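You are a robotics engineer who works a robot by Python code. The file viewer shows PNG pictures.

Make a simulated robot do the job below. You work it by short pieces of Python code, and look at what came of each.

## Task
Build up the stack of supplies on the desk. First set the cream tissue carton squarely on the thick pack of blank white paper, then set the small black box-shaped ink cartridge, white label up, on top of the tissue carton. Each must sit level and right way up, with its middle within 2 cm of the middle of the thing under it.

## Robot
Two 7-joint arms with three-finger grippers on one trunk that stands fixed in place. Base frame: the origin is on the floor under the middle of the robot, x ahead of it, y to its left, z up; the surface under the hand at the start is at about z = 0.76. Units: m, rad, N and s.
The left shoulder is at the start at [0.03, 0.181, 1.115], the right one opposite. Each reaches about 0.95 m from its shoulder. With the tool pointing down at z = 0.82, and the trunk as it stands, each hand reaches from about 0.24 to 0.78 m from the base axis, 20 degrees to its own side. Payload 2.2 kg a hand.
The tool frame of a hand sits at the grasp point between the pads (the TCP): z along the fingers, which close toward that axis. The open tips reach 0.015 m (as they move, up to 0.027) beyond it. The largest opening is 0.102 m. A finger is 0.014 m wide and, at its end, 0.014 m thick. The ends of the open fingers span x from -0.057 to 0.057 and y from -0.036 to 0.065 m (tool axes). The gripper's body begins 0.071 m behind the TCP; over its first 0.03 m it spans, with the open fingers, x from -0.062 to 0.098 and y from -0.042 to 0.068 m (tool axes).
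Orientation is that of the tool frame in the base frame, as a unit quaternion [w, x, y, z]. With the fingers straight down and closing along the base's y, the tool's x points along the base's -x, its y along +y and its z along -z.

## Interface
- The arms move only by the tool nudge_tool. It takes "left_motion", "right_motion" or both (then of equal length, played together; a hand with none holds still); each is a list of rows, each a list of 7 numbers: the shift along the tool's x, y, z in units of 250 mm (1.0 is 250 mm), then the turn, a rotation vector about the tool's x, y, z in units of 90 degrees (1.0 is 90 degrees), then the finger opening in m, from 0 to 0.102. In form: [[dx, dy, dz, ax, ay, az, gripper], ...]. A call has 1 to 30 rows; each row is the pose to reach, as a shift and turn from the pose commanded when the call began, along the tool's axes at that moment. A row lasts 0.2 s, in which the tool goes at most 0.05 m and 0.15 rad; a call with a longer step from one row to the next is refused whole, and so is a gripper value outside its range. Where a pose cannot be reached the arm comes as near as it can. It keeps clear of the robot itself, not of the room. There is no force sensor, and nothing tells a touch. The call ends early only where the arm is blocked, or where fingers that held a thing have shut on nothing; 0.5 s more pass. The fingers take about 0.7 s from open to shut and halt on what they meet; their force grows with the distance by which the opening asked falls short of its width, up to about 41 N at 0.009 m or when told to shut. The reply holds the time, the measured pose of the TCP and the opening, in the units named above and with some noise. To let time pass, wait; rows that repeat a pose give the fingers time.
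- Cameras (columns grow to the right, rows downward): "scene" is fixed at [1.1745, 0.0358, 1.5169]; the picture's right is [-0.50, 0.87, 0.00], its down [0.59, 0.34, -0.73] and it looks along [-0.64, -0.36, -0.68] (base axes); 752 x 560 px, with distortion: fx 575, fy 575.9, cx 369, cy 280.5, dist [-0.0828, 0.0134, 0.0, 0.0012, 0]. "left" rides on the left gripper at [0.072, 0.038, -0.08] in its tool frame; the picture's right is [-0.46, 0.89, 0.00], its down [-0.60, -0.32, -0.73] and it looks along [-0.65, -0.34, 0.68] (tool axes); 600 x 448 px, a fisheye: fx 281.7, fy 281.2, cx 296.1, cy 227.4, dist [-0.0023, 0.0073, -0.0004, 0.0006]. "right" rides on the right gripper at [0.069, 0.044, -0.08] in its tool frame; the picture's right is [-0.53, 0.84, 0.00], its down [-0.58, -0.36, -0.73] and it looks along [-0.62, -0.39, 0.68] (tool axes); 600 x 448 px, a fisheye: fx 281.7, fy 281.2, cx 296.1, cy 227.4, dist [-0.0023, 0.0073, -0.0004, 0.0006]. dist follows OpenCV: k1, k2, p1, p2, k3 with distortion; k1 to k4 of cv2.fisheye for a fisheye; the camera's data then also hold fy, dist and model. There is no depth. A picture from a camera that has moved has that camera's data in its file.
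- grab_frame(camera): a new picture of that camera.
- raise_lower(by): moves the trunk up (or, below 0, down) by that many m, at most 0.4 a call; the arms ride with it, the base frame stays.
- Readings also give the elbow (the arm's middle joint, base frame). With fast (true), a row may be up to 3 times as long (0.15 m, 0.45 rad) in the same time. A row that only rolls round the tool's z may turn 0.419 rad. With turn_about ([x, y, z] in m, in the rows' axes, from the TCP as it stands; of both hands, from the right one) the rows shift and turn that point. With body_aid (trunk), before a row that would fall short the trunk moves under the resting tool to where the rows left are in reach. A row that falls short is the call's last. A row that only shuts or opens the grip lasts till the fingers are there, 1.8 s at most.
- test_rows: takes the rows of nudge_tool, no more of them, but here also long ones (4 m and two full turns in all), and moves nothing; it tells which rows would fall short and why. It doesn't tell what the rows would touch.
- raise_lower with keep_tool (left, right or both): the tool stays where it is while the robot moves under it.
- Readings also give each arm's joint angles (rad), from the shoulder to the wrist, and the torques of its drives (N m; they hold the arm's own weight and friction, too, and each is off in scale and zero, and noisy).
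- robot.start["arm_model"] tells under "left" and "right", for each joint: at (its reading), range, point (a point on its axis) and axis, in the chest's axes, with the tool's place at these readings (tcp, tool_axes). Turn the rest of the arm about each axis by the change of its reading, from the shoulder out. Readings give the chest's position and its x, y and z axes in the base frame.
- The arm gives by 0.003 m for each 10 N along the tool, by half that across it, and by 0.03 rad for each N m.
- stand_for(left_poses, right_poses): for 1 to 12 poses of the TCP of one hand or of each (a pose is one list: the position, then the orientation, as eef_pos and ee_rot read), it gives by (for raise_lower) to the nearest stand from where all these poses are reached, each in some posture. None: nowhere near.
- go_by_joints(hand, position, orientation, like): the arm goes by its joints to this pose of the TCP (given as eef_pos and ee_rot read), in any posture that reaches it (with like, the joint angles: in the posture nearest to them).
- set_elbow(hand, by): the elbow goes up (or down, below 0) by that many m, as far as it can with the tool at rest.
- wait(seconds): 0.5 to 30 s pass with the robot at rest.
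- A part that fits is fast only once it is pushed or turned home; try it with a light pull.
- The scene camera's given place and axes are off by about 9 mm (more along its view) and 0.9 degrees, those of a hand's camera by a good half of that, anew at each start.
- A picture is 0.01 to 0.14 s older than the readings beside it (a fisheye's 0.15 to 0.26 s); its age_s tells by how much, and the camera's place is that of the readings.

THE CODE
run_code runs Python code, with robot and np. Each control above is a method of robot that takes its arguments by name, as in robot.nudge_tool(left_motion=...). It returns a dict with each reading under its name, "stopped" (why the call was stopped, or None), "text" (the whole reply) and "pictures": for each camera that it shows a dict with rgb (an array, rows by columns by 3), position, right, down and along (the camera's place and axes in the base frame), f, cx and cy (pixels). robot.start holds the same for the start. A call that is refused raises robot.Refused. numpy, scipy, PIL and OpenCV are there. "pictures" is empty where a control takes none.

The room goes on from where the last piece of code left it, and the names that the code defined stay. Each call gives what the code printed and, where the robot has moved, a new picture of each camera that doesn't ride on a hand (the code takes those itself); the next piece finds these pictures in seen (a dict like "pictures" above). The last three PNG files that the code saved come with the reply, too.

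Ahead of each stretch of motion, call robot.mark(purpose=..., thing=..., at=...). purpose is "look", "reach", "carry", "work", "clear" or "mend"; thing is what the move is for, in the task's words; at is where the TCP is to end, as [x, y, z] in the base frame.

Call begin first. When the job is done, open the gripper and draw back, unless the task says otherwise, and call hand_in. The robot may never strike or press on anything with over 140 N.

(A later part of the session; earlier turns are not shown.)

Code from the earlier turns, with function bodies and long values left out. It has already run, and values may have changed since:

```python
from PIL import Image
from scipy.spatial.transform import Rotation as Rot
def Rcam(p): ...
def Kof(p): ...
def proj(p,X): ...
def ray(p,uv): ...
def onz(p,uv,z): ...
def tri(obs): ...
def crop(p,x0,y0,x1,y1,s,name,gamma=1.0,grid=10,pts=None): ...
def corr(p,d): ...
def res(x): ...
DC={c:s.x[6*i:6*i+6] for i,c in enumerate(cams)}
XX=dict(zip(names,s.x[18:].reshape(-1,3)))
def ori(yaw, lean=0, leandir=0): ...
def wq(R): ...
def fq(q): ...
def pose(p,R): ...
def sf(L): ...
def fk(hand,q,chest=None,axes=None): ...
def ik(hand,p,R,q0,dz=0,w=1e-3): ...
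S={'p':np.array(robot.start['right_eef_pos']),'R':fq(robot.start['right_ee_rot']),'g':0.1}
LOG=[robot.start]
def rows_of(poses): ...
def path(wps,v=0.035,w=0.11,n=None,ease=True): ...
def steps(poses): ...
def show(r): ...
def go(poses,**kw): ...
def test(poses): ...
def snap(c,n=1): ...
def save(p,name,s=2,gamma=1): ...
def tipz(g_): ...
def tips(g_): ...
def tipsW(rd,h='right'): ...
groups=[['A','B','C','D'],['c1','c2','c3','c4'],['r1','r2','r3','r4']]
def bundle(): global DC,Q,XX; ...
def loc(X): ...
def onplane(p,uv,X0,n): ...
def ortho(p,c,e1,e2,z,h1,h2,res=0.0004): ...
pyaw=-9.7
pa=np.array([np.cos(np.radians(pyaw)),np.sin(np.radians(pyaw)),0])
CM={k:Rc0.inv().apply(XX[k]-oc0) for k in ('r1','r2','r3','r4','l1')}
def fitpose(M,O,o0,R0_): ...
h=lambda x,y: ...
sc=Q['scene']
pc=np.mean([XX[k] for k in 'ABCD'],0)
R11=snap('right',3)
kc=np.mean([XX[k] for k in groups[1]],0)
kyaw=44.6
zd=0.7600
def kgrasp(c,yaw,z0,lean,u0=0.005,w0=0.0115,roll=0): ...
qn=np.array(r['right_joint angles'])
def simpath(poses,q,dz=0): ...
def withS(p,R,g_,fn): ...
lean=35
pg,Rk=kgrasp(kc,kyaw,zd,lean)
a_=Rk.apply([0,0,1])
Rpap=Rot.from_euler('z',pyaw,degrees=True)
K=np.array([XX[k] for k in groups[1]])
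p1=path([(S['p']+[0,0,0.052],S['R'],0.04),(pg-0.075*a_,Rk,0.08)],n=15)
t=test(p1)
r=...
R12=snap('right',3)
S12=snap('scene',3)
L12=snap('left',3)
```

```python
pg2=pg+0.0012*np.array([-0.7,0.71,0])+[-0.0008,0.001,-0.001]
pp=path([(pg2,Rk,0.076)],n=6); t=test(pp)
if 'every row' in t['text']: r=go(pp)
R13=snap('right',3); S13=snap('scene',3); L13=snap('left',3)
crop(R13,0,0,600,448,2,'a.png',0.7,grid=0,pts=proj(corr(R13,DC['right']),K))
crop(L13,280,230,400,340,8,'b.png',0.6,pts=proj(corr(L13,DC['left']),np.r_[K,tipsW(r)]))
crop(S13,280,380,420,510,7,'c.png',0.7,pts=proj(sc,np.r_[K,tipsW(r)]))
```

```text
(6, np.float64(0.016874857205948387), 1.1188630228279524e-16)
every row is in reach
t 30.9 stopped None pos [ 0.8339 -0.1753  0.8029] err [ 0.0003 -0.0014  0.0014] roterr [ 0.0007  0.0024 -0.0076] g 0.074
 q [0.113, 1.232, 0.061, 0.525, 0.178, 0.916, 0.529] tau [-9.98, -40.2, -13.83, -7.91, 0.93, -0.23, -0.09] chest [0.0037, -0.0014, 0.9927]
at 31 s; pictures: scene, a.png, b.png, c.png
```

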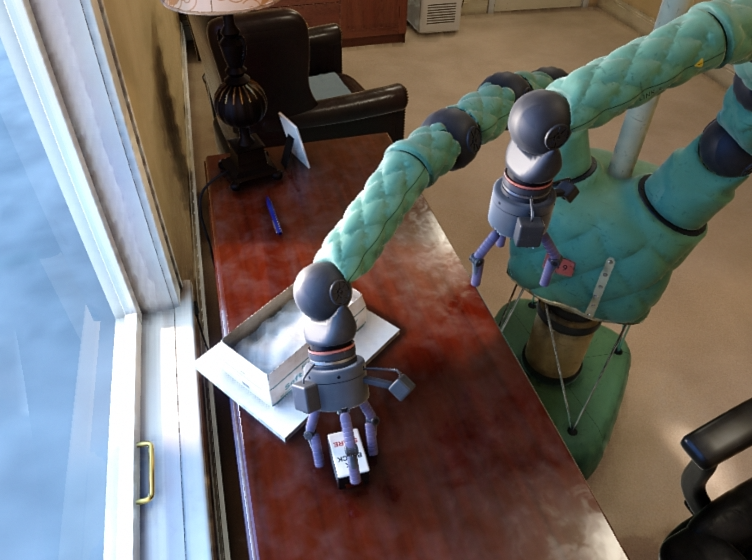

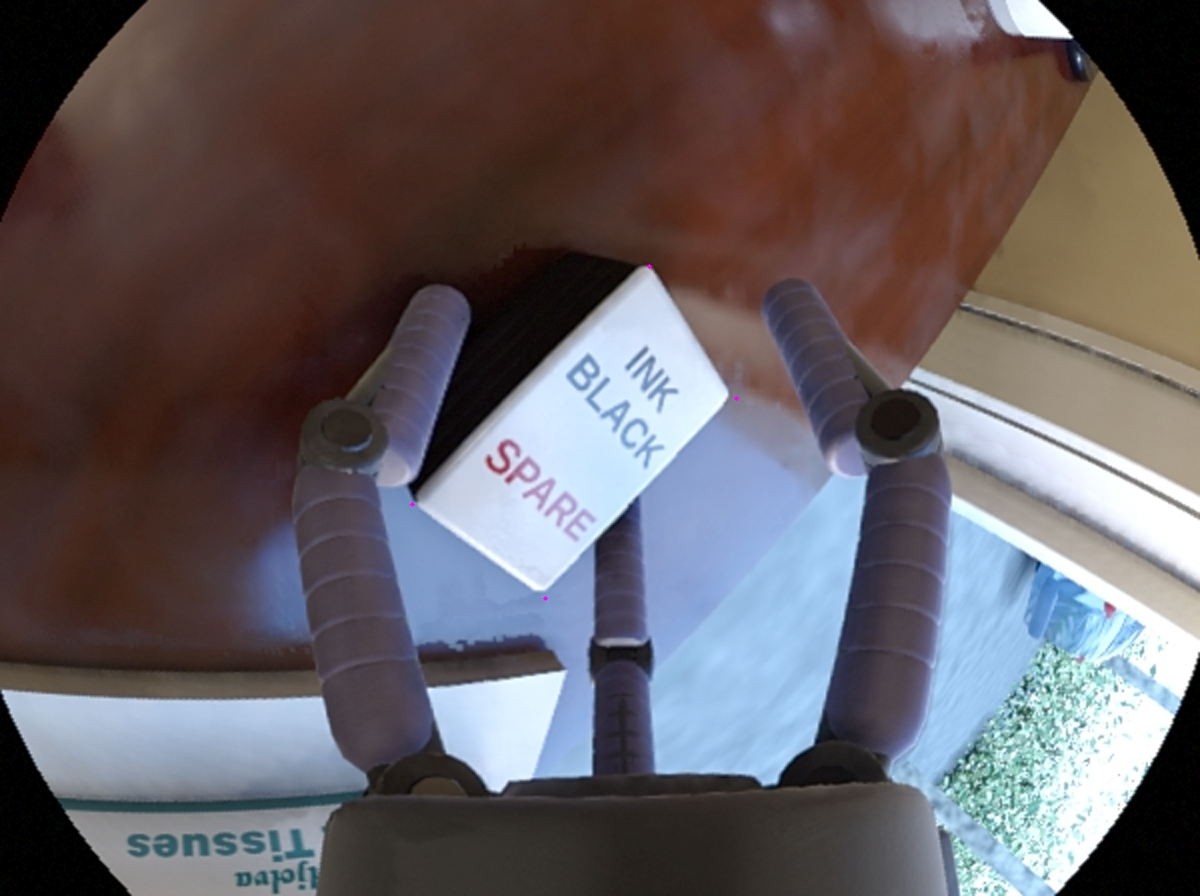

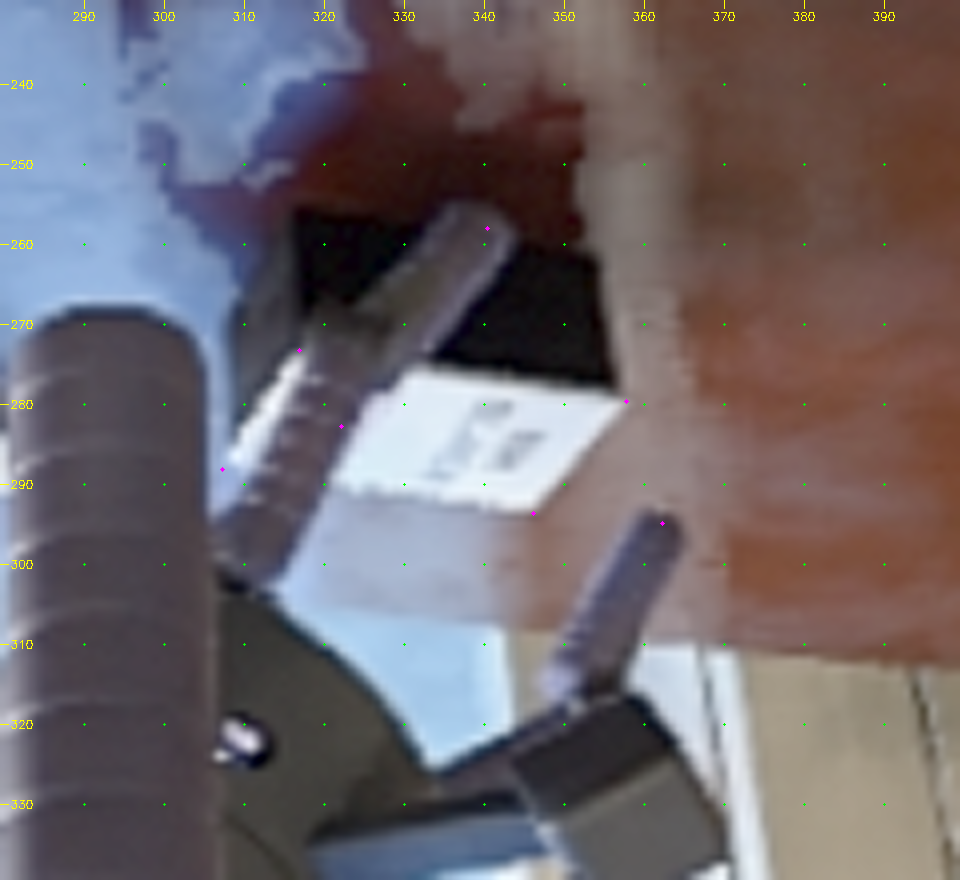

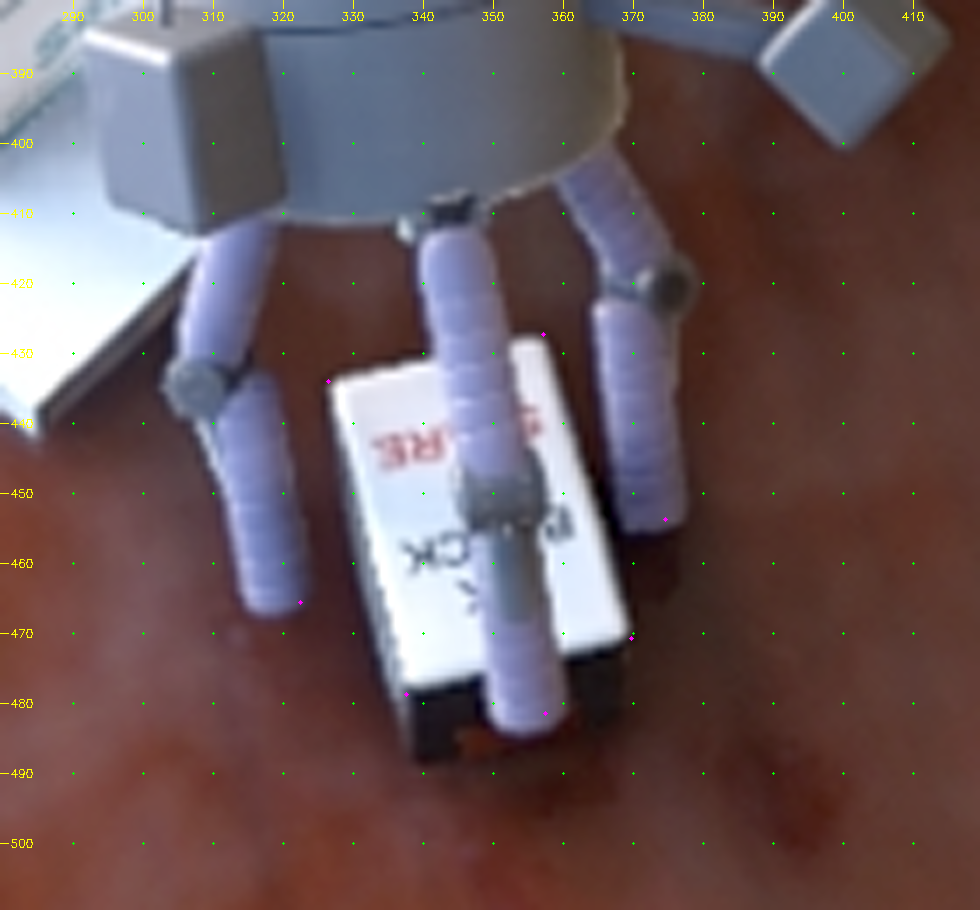

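```python
pg3=pg2+0.0015*np.array([-0.7,0.71,0])
r=go([(pg3,Rk,w_) for w_ in (0.064,0.052,0.036,0.036)])
rg=r
R14=snap('right',3); S14=snap('scene',3)
if 0.044<r['right_gripper_width']<0.06 and not r['stopped']:
    pq,Rq=kgrasp(pc,pyaw,0.812,lean)
    robot.mark(purpose='carry',thing='black ink cartridge',at=pq.tolist())
    r=go(path([(pg3+[-0.004,-0.004,0.022],Rk,0.036)],n=3))
R15=snap('right',3); S15=snap('scene',3); L15=snap('left',3)
Image.fromarray(np.hstack([R14['rgb'],R15['rgb']])).save('a.png')
crop(L15,280,230,400,340,8,'b.png',0.6)
crop(S15,280,380,420,510,7,'c.png',0.7)
```

```text
t 36.8 stopped None pos [ 0.8326 -0.1761  0.8048] err [ 0.     -0.0033  0.0033] roterr [ 0.002   0.0039 -0.0078] g 0.0492
 q [0.112, 1.223, 0.066, 0.534, 0.18, 0.911, 0.529] tau [-9.69, -39.82, -13.84, -8.07, 0.93, -0.2, -0.07] chest [0.0037, -0.0014, 0.9927]
t 40.6 stopped None pos [ 0.829  -0.1788  0.8242] err [ 0.0004 -0.002   0.0007] roterr [ 0.0037  0.0046 -0.0045] g 0.0492
 q [0.108, 1.164, 0.08, 0.576, 0.176, 0.916, 0.536] tau [-10.34, -38.97, -14.04, -8.84, 0.88, -0.17, -0.07] chest [0.0036, -0.0014, 0.9927]
at 45 s; pictures: scene, a.png, b.png, c.png
```

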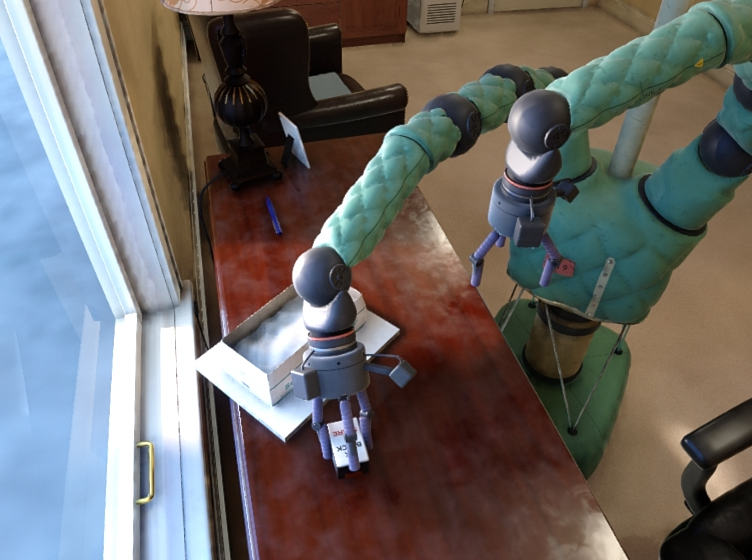

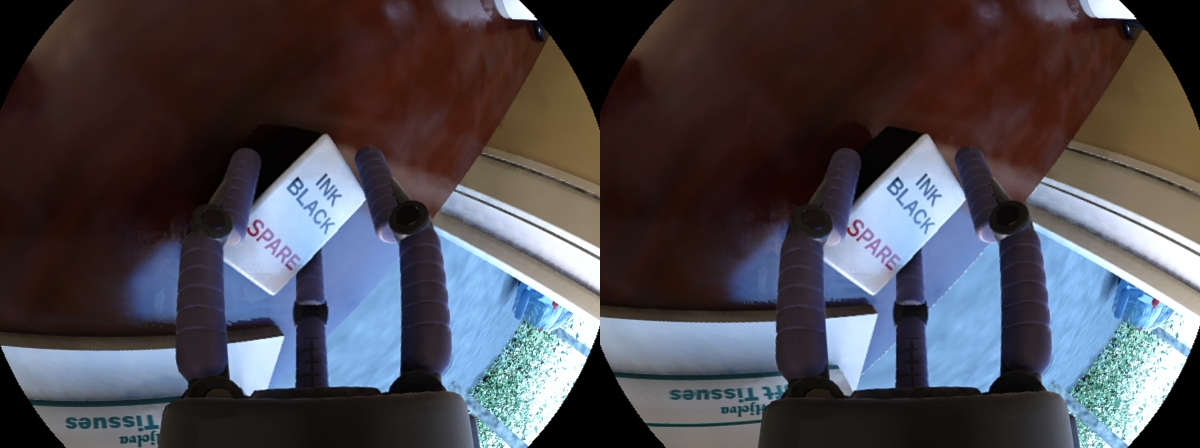

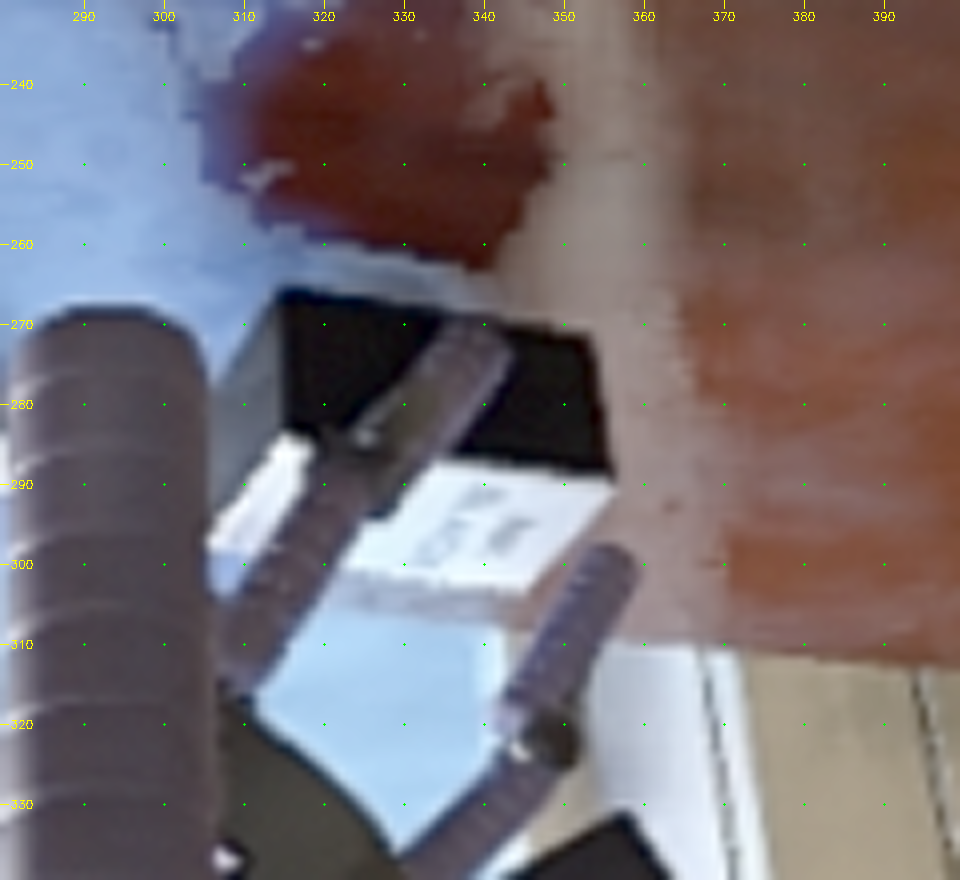

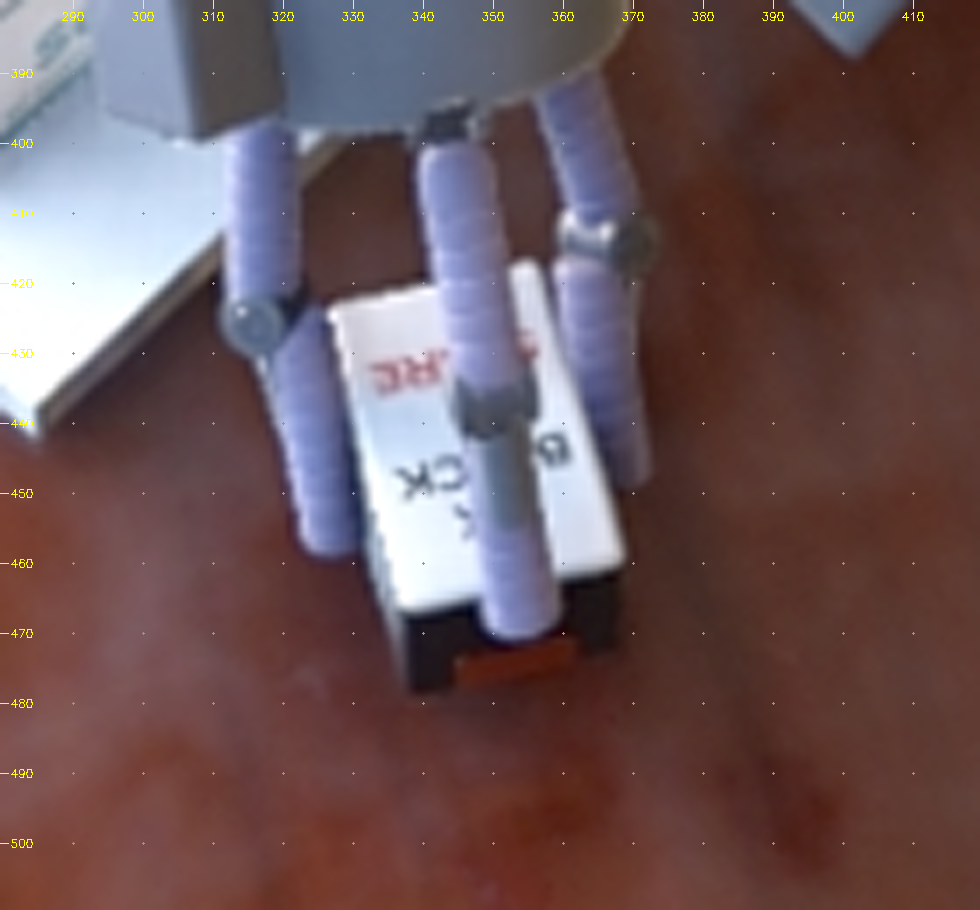

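```python
KM={'c1':[-.0345,-.022,.035],'c2':[-.0345,.022,.035],'c3':[.0345,.022,.035],'c4':[.0345,-.022,.035]}
for k in list(KM): KM[k+'b']=KM[k][:2]+[0]
q15=corr(R15,DC['right']); l15=corr(L15,DC['left'])
O=[(sc,'c1',(326,423),1),(sc,'c2',(356.3,416.3),1),(sc,'c3',(369,460),1),(sc,'c4',(336.5,467.5),1),(sc,'c4b',(337.7,478.5),1),(sc,'c3b',(368.3,472),1),
(l15,'c2',(315,283.5),.7),(l15,'c3',(356.3,289.5),.7),(l15,'c4',(345.3,303.5),.7),(l15,'c2b',(314,265.5),.7),(l15,'c3b',(353,271.5),.7),
(q15,'c3',(326,132),2),(q15,'c4',(366,198),2),(q15,'c1',(272,296),2)]
ok,Rkk=fitpose(KM,O,kc+[0,0,-0.015],Rot.from_euler('z',kyaw,degrees=True)); print(ok,Rkk.as_euler('ZYX',degrees=True))
pt,Rt=np.array(r['right_eef_pos']),fq(r['right_ee_rot'])
k_o=Rt.inv().apply(ok-pt); k_R=Rt.inv()*Rkk
Rq=ori(pyaw-90,lean,pyaw)
def tcp_for(zb,R=None): 
    R=Rq if R is None else R
    return np.array([pc[0],pc[1],zb])-R.apply(k_o)
print(tcp_for(0.81),(Rq*k_R).as_euler('ZYX',degrees=True))
w1=S['p']+[-0.02,-0.025,0]; w1[2]=tcp_for(0.860)[2]
R_1=ori(kyaw-6-90,lean,kyaw-6)
p2=path([(w1,R_1,0.036),(tcp_for(0.856),Rq,0.036)],n=15)
for p_,R_,g_ in p2:
    C=Rpap.inv().apply(p_+R_.apply(k_o)+(R_*k_R).apply([KM[k] for k in ('c1b','c2b','c3b','c4b')])-pc); print(np.round([C[:,1].min(),C[:,2].min()],3),g_)
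t=test(p2+[(tcp_for(0.83),Rq,0.036),(tcp_for(0.80),Rq,0.036)])
```

```text
res [ 0.2  0.5  0.3  0.9  0.3  0.   0.8 -0.3 -0.4  1.2  0.   0.6  0.7  1.3
  1.1  0.6 -0.3  0.1  0.  -0.1  1.1  0.4 -2.3  1.2 -0.8  0.9 -0.   1. ]
[ 0.8291 -0.1819  0.7813] [44.833   0.5019 -1.7282]
[ 0.695  -0.3592  0.8529] [-9.2093  0.4645 -2.0644]
[0.16  0.014] 0.036
[0.156 0.03 ] 0.036
[0.15  0.055] 0.036
[0.14  0.082] 0.036
[0.128 0.088] 0.036
[0.114 0.088] 0.036
[0.098 0.088] 0.036
[0.082 0.088] 0.036
[0.064 0.088] 0.036
[0.044 0.087] 0.036
[0.024 0.087] 0.036
[0.004 0.086] 0.036
[-0.01   0.085] 0.036
[-0.019  0.085] 0.036
[-0.022  0.084] 0.036
(17, np.float64(0.029999999999999916), 0.11762541646726472)
every row is in reach
at 47 s; pictures: scene
```

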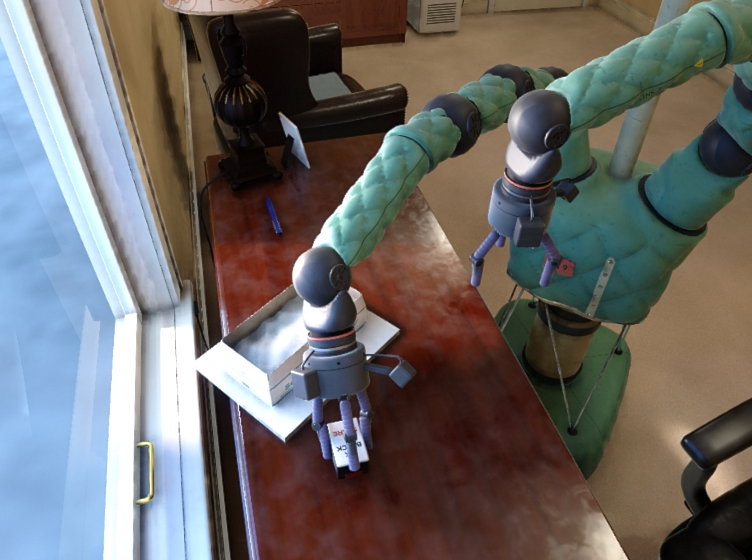

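```python
robot.mark(purpose='carry',thing='black ink cartridge',at=tcp_for(0.81).tolist())
r=go([(a,b,0.036) for a,b,c in p2])
R16=snap('right',2); S16=snap('scene',2); L16=snap('left',2)
def kW(rd):
    pt,Rt=np.array(rd['right_eef_pos']),fq(rd['right_ee_rot'])
    return pt+Rt.apply(k_o)+(Rt*k_R).apply(list(KM.values()))
Wc=np.array([pc+Rpap.apply(CM[k]) for k in CM])
crop(R16,0,0,600,448,2,'a.png',0.9,grid=0,pts=proj(corr(R16,DC['right']),np.r_[kW(r),Wc]))
crop(L16,90,150,310,370,5,'b.png',0.7,pts=proj(corr(L16,DC['left']),np.r_[kW(r),Wc]))
crop(S16,185,200,410,450,5,'c.png',1.1,pts=proj(sc,np.r_[kW(r),Wc]))
```

```text
t 50.7 stopped None pos [ 0.6938 -0.3603  0.8997] err [-0.0012 -0.0011  0.0008] roterr [ 0.002  -0.0018 -0.0022] g 0.0492
 q [0.211, 0.314, 0.508, 1.255, -0.632, 0.426, 1.915] tau [-5.74, -29.96, -12.69, -7.96, -0.17, -0.6, -0.06] chest [0.0029, -0.0017, 0.9935]
at 54 s; pictures: scene, a.png, b.png, c.png
```

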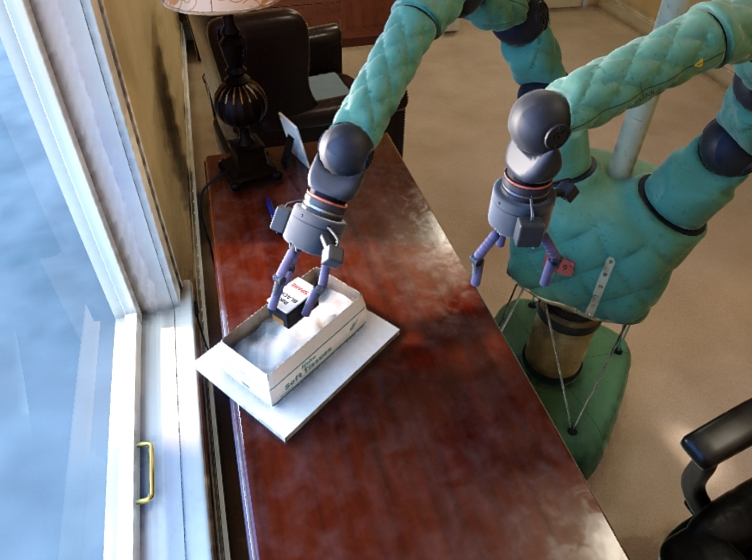

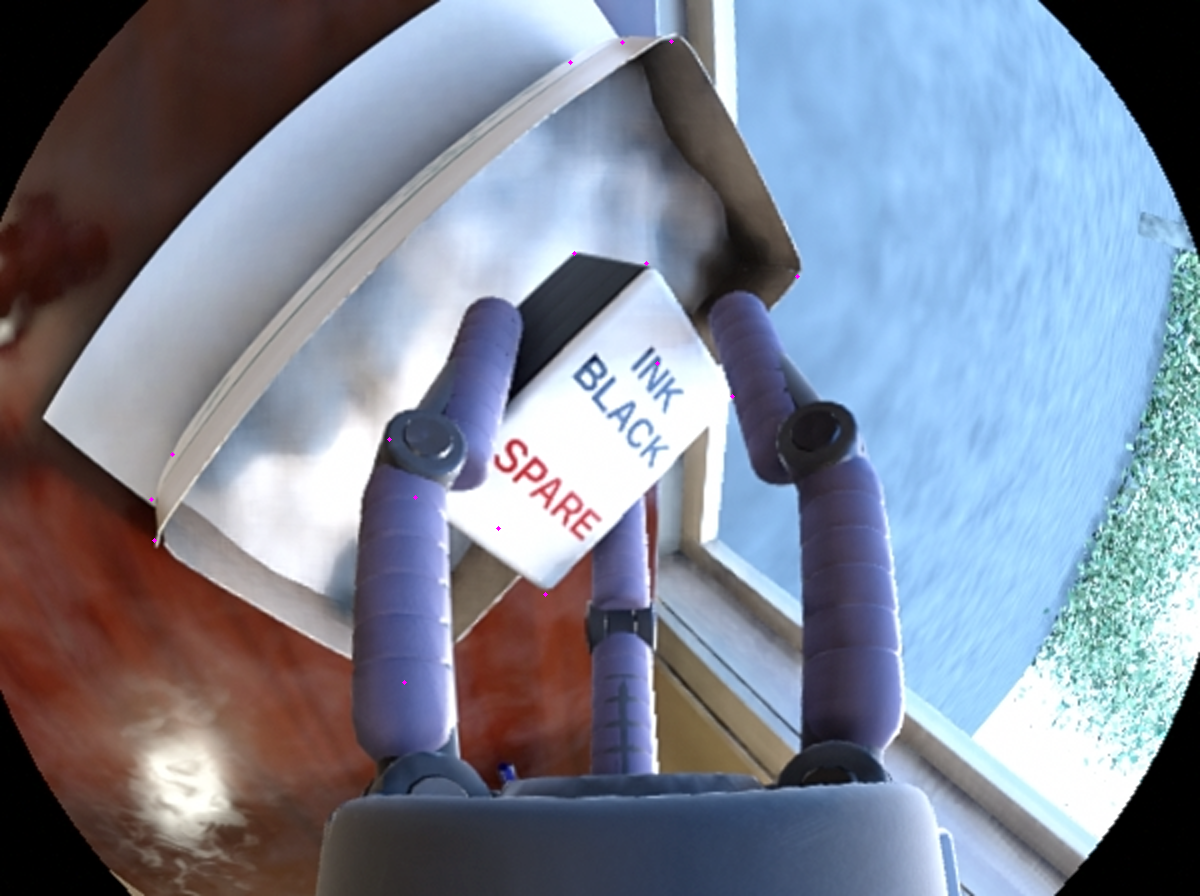

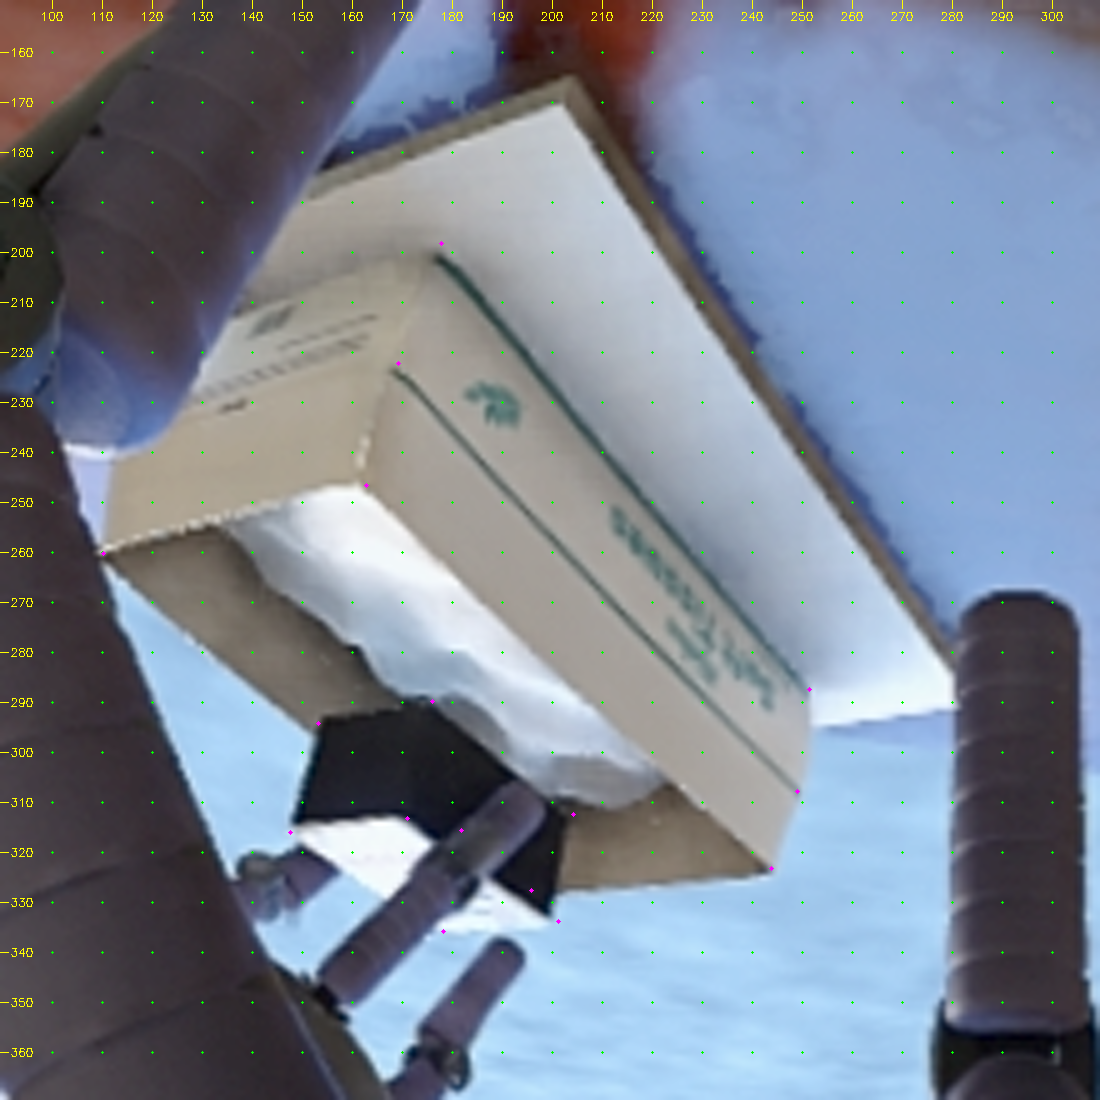

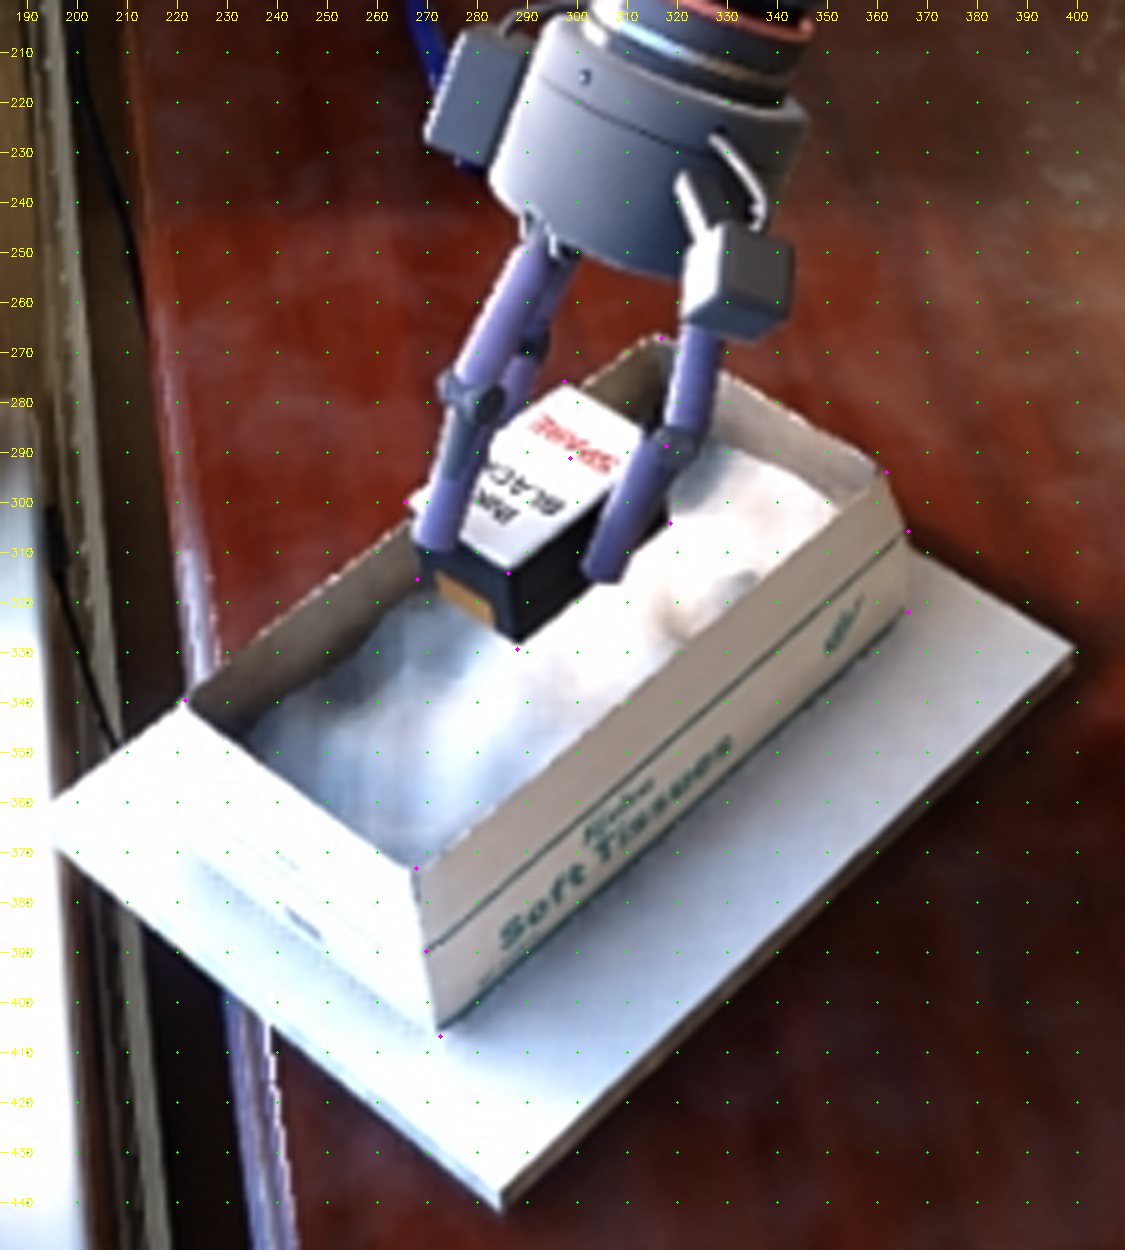

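```python
print('tissue pit',tri([(sc,np.array([333,316.])),(corr(R11,DC['right']),np.array(h(415,270)))]))
Rq2=Rot.from_rotvec(pa*np.radians(1.0))*Rq
off=np.array([0.002,0.001,-0.0005])
tau0=np.array(r['right_joint torques'])
def touched(r):
    d=np.array(r['right_joint torques'])-tau0
    return r['stopped'] or np.hypot(d[4],d[5])>0.45 or r['right_eef_pos'][2]-S['p'][2]>0.0028
zb=0.820
r=go([(a,b,0.036) for a,b,c in path([(tcp_for(zb,Rq2)+off,Rq2,0.036)],n=6)])
while not touched(r) and zb>0.8095:
    zb-=0.0035
    r=go([(tcp_for(zb,Rq2)+off,Rq2,0.036)])
print(zb,touched(r))
R17=snap('right',2); S17=snap('scene',2); L17=snap('left',2)
crop(R17,0,0,600,448,2,'a.png',0.9,grid=0,pts=proj(corr(R17,DC['right']),np.r_[kW(r),Wc]))
crop(L17,90,150,310,370,5,'b.png',0.7,pts=proj(corr(L17,DC['left']),np.r_[kW(r),Wc]))
crop(S17,185,200,410,450,5,'c.png',1.1,pts=proj(sc,np.r_[kW(r),Wc]))
```

```text
tissue pit (array([ 0.6483, -0.3179,  0.8271]), [array([-0.4, -0.4]), array([ 1.7, -1.8])])
t 57.1 stopped None pos [ 0.695  -0.3613  0.8642] err [-0.0019 -0.0024  0.0018] roterr [-0.0009 -0.0001 -0.0006] g 0.0492
 q [0.237, 0.356, 0.541, 1.236, -0.651, 0.365, 1.934] tau [-6.28, -29.64, -12.6, -8.21, -0.17, -0.63, -0.04] chest [0.003, -0.0017, 0.9935]
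t 58.7 stopped None pos [ 0.6949 -0.3602  0.8599] err [-0.002  -0.0013  0.001 ] roterr [-0.0009 -0.0001 -0.0006] g 0.0492
 q [0.239, 0.358, 0.55, 1.234, -0.66, 0.36, 1.943] tau [-6.48, -29.57, -13.15, -8.1, 0.03, -0.5, -0.11] chest [0.003, -0.0017, 0.9935]
t 59.7 stopped None pos [ 0.6961 -0.361   0.8565] err [-0.0008 -0.0021  0.0011] roterr [-0.0032 -0.0003 -0.0029] g 0.0492
 q [0.241, 0.361, 0.553, 1.229, -0.665, 0.354, 1.948] tau [-6.17, -30.85, -12.76, -7.47, -0.17, -0.6, -0.06] chest [0.003, -0.0017, 0.9935]
t 60.6 stopped None pos [ 0.6974 -0.3599  0.8544] err [ 0.0005 -0.001   0.0025] roterr [ 0.0009  0.0007 -0.0017] g 0.0492
 q [0.243, 0.367, 0.557, 1.225, -0.67, 0.351, 1.951] tau [-5.81, -30.36, -12.76, -8.2, -0.16, -0.63, -0.05] chest [0.0031, -0.0018, 0.9935]
t 61.4 stopped None pos [ 0.6976 -0.3606  0.849 ] err [ 0.0007 -0.0017  0.0006] roterr [ 0.0005  0.0011 -0.0002] g 0.0492
 q [0.244, 0.372, 0.56, 1.222, -0.674, 0.346, 1.955] tau [-5.82, -30.45, -12.9, -7.93, -0.08, -0.62, -0.07] chest [0.0031, -0.0018, 0.9935]
0.8060000000000002 False
at 64 s; pictures: scene, a.png, b.png, c.png
```

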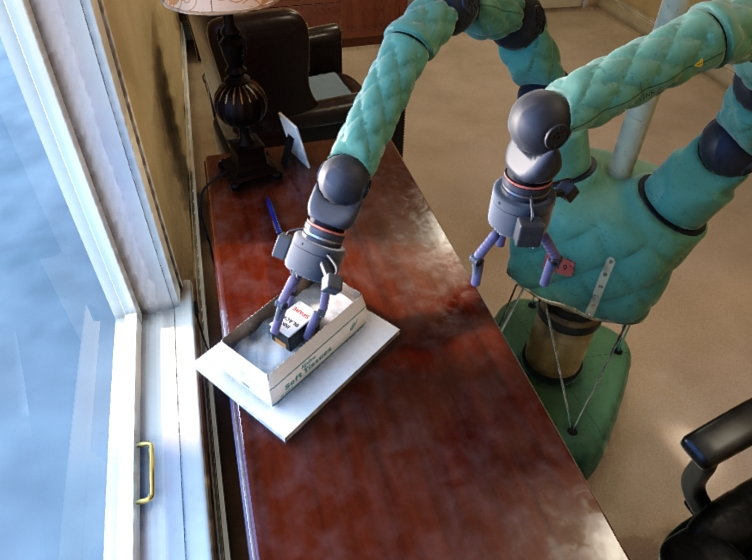

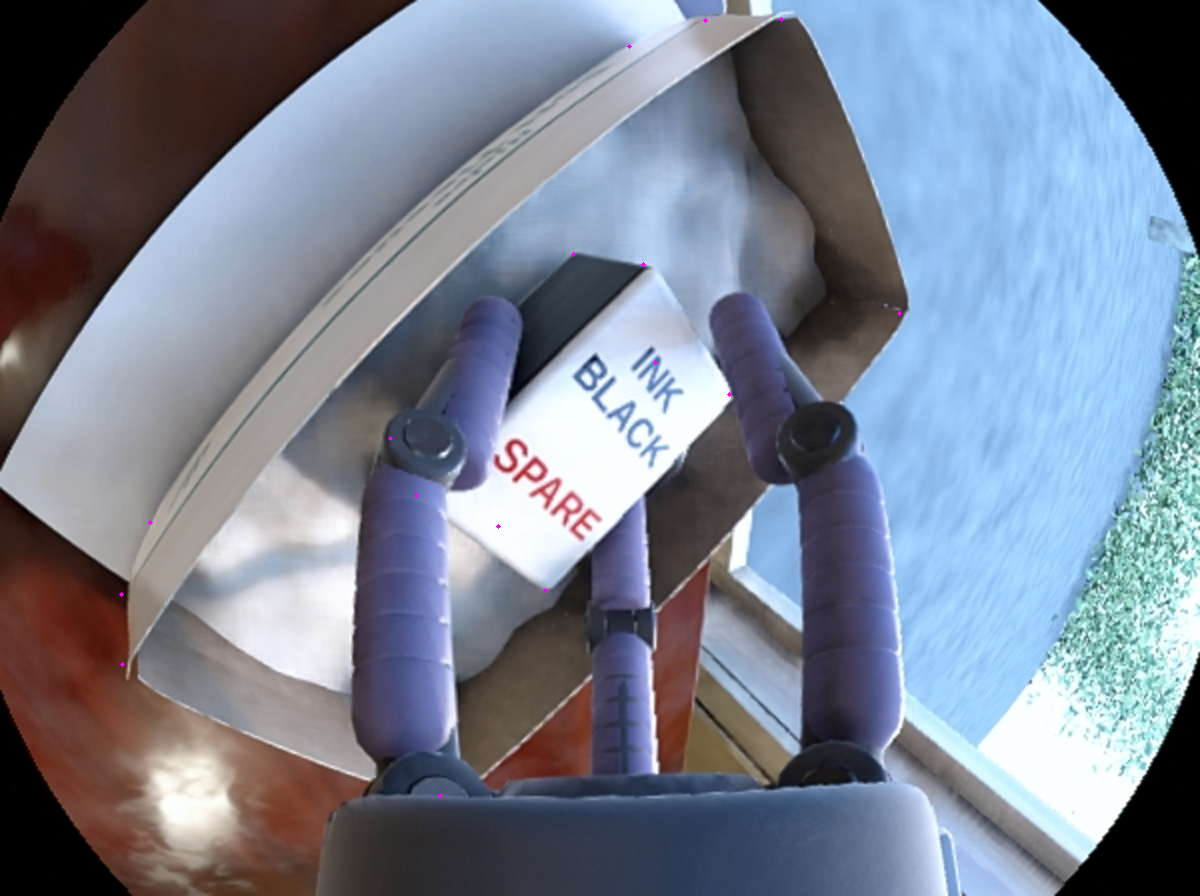

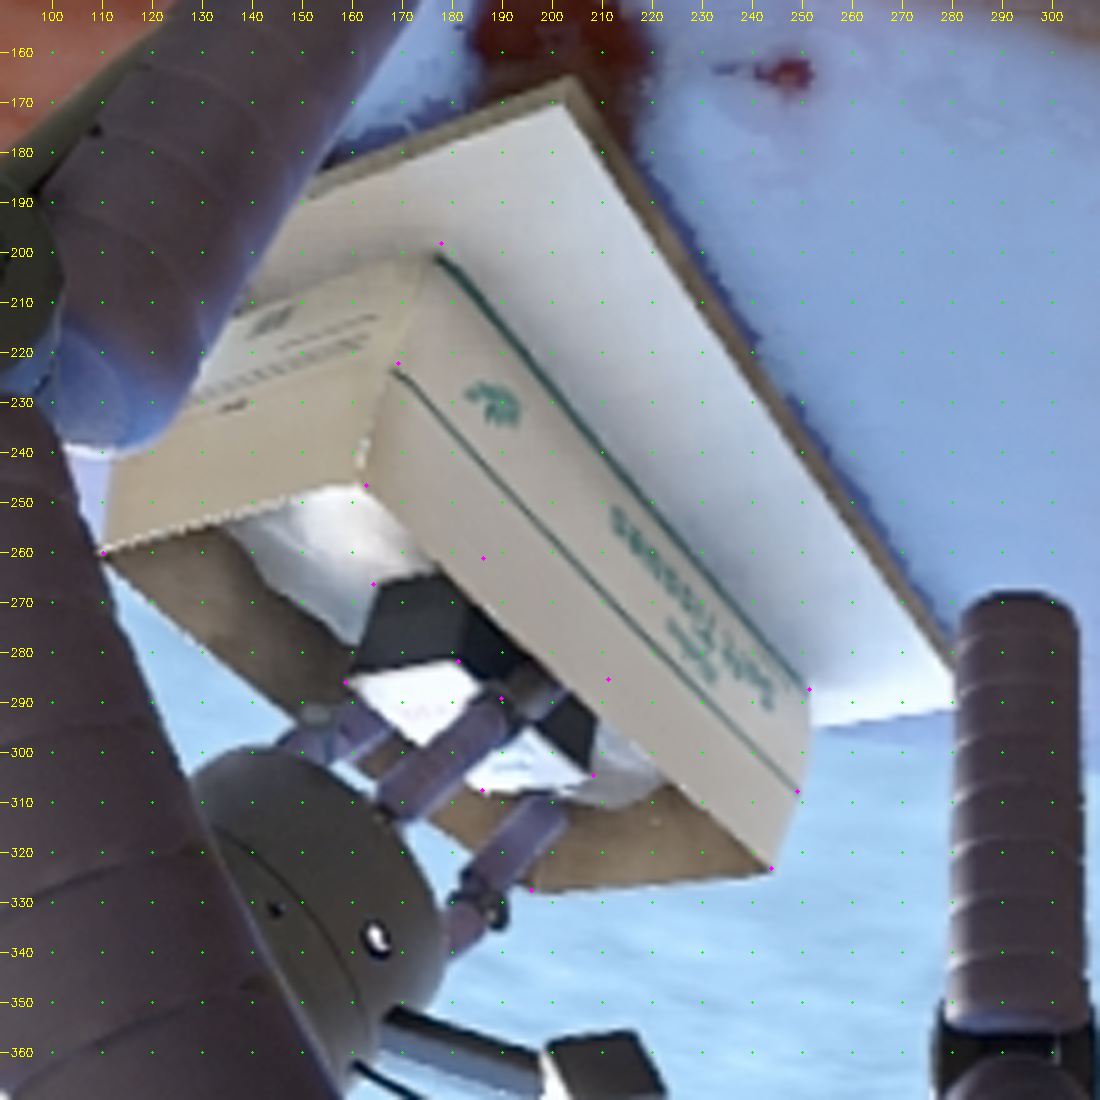

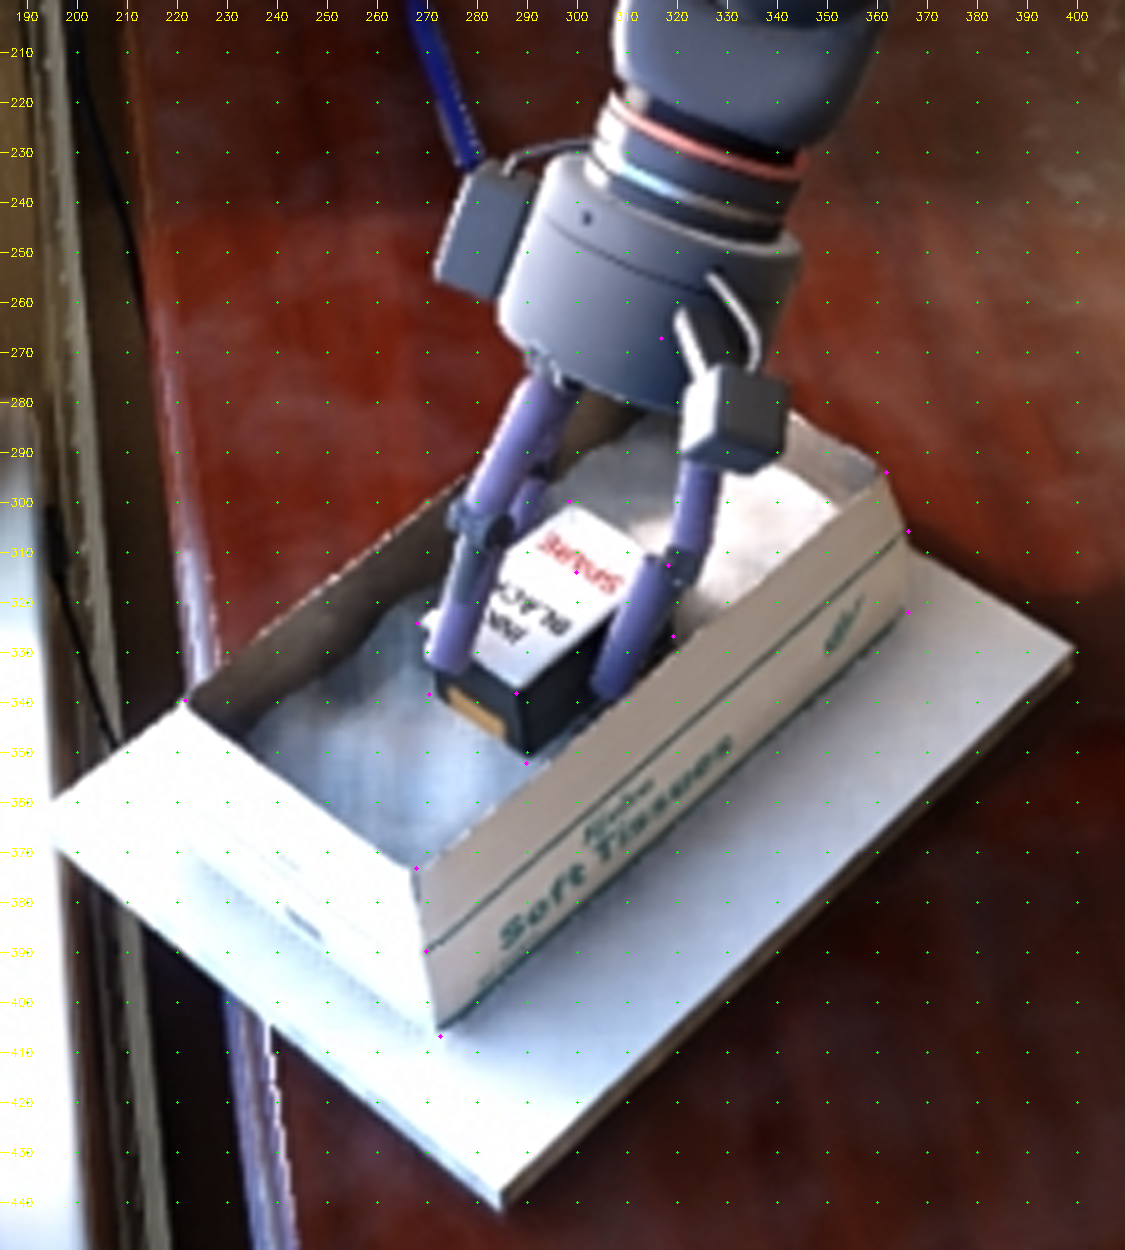

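```python
while not touched(r) and zb>0.7945:
    zb-=0.004
    r=go([(tcp_for(zb,Rq2)+off,Rq2,0.036)])
print(zb,touched(r))
R18=snap('right',2); S18=snap('scene',2); L18=snap('left',2)
crop(R18,0,0,600,448,2,'a.png',0.9,grid=0,pts=proj(corr(R18,DC['right']),np.r_[kW(r),Wc]))
crop(L18,90,150,310,370,5,'b.png',0.7,pts=proj(corr(L18,DC['left']),np.r_[kW(r),Wc]))
crop(S18,185,200,410,450,5,'c.png',1.1,pts=proj(sc,np.r_[kW(r),Wc]))
```

```text
t 66.7 stopped None pos [ 0.6966 -0.3598  0.848 ] err [-0.0003 -0.0009  0.0036] roterr [-0.0009 -0.0001 -0.0006] g 0.0492
 q [0.246, 0.37, 0.569, 1.22, -0.686, 0.339, 1.965] tau [-6.26, -30.0, -12.91, -7.87, -0.18, -0.59, -0.07] chest [0.003, -0.0018, 0.9935]
0.8020000000000002 True
at 70 s; pictures: scene, a.png, b.png, c.png
```

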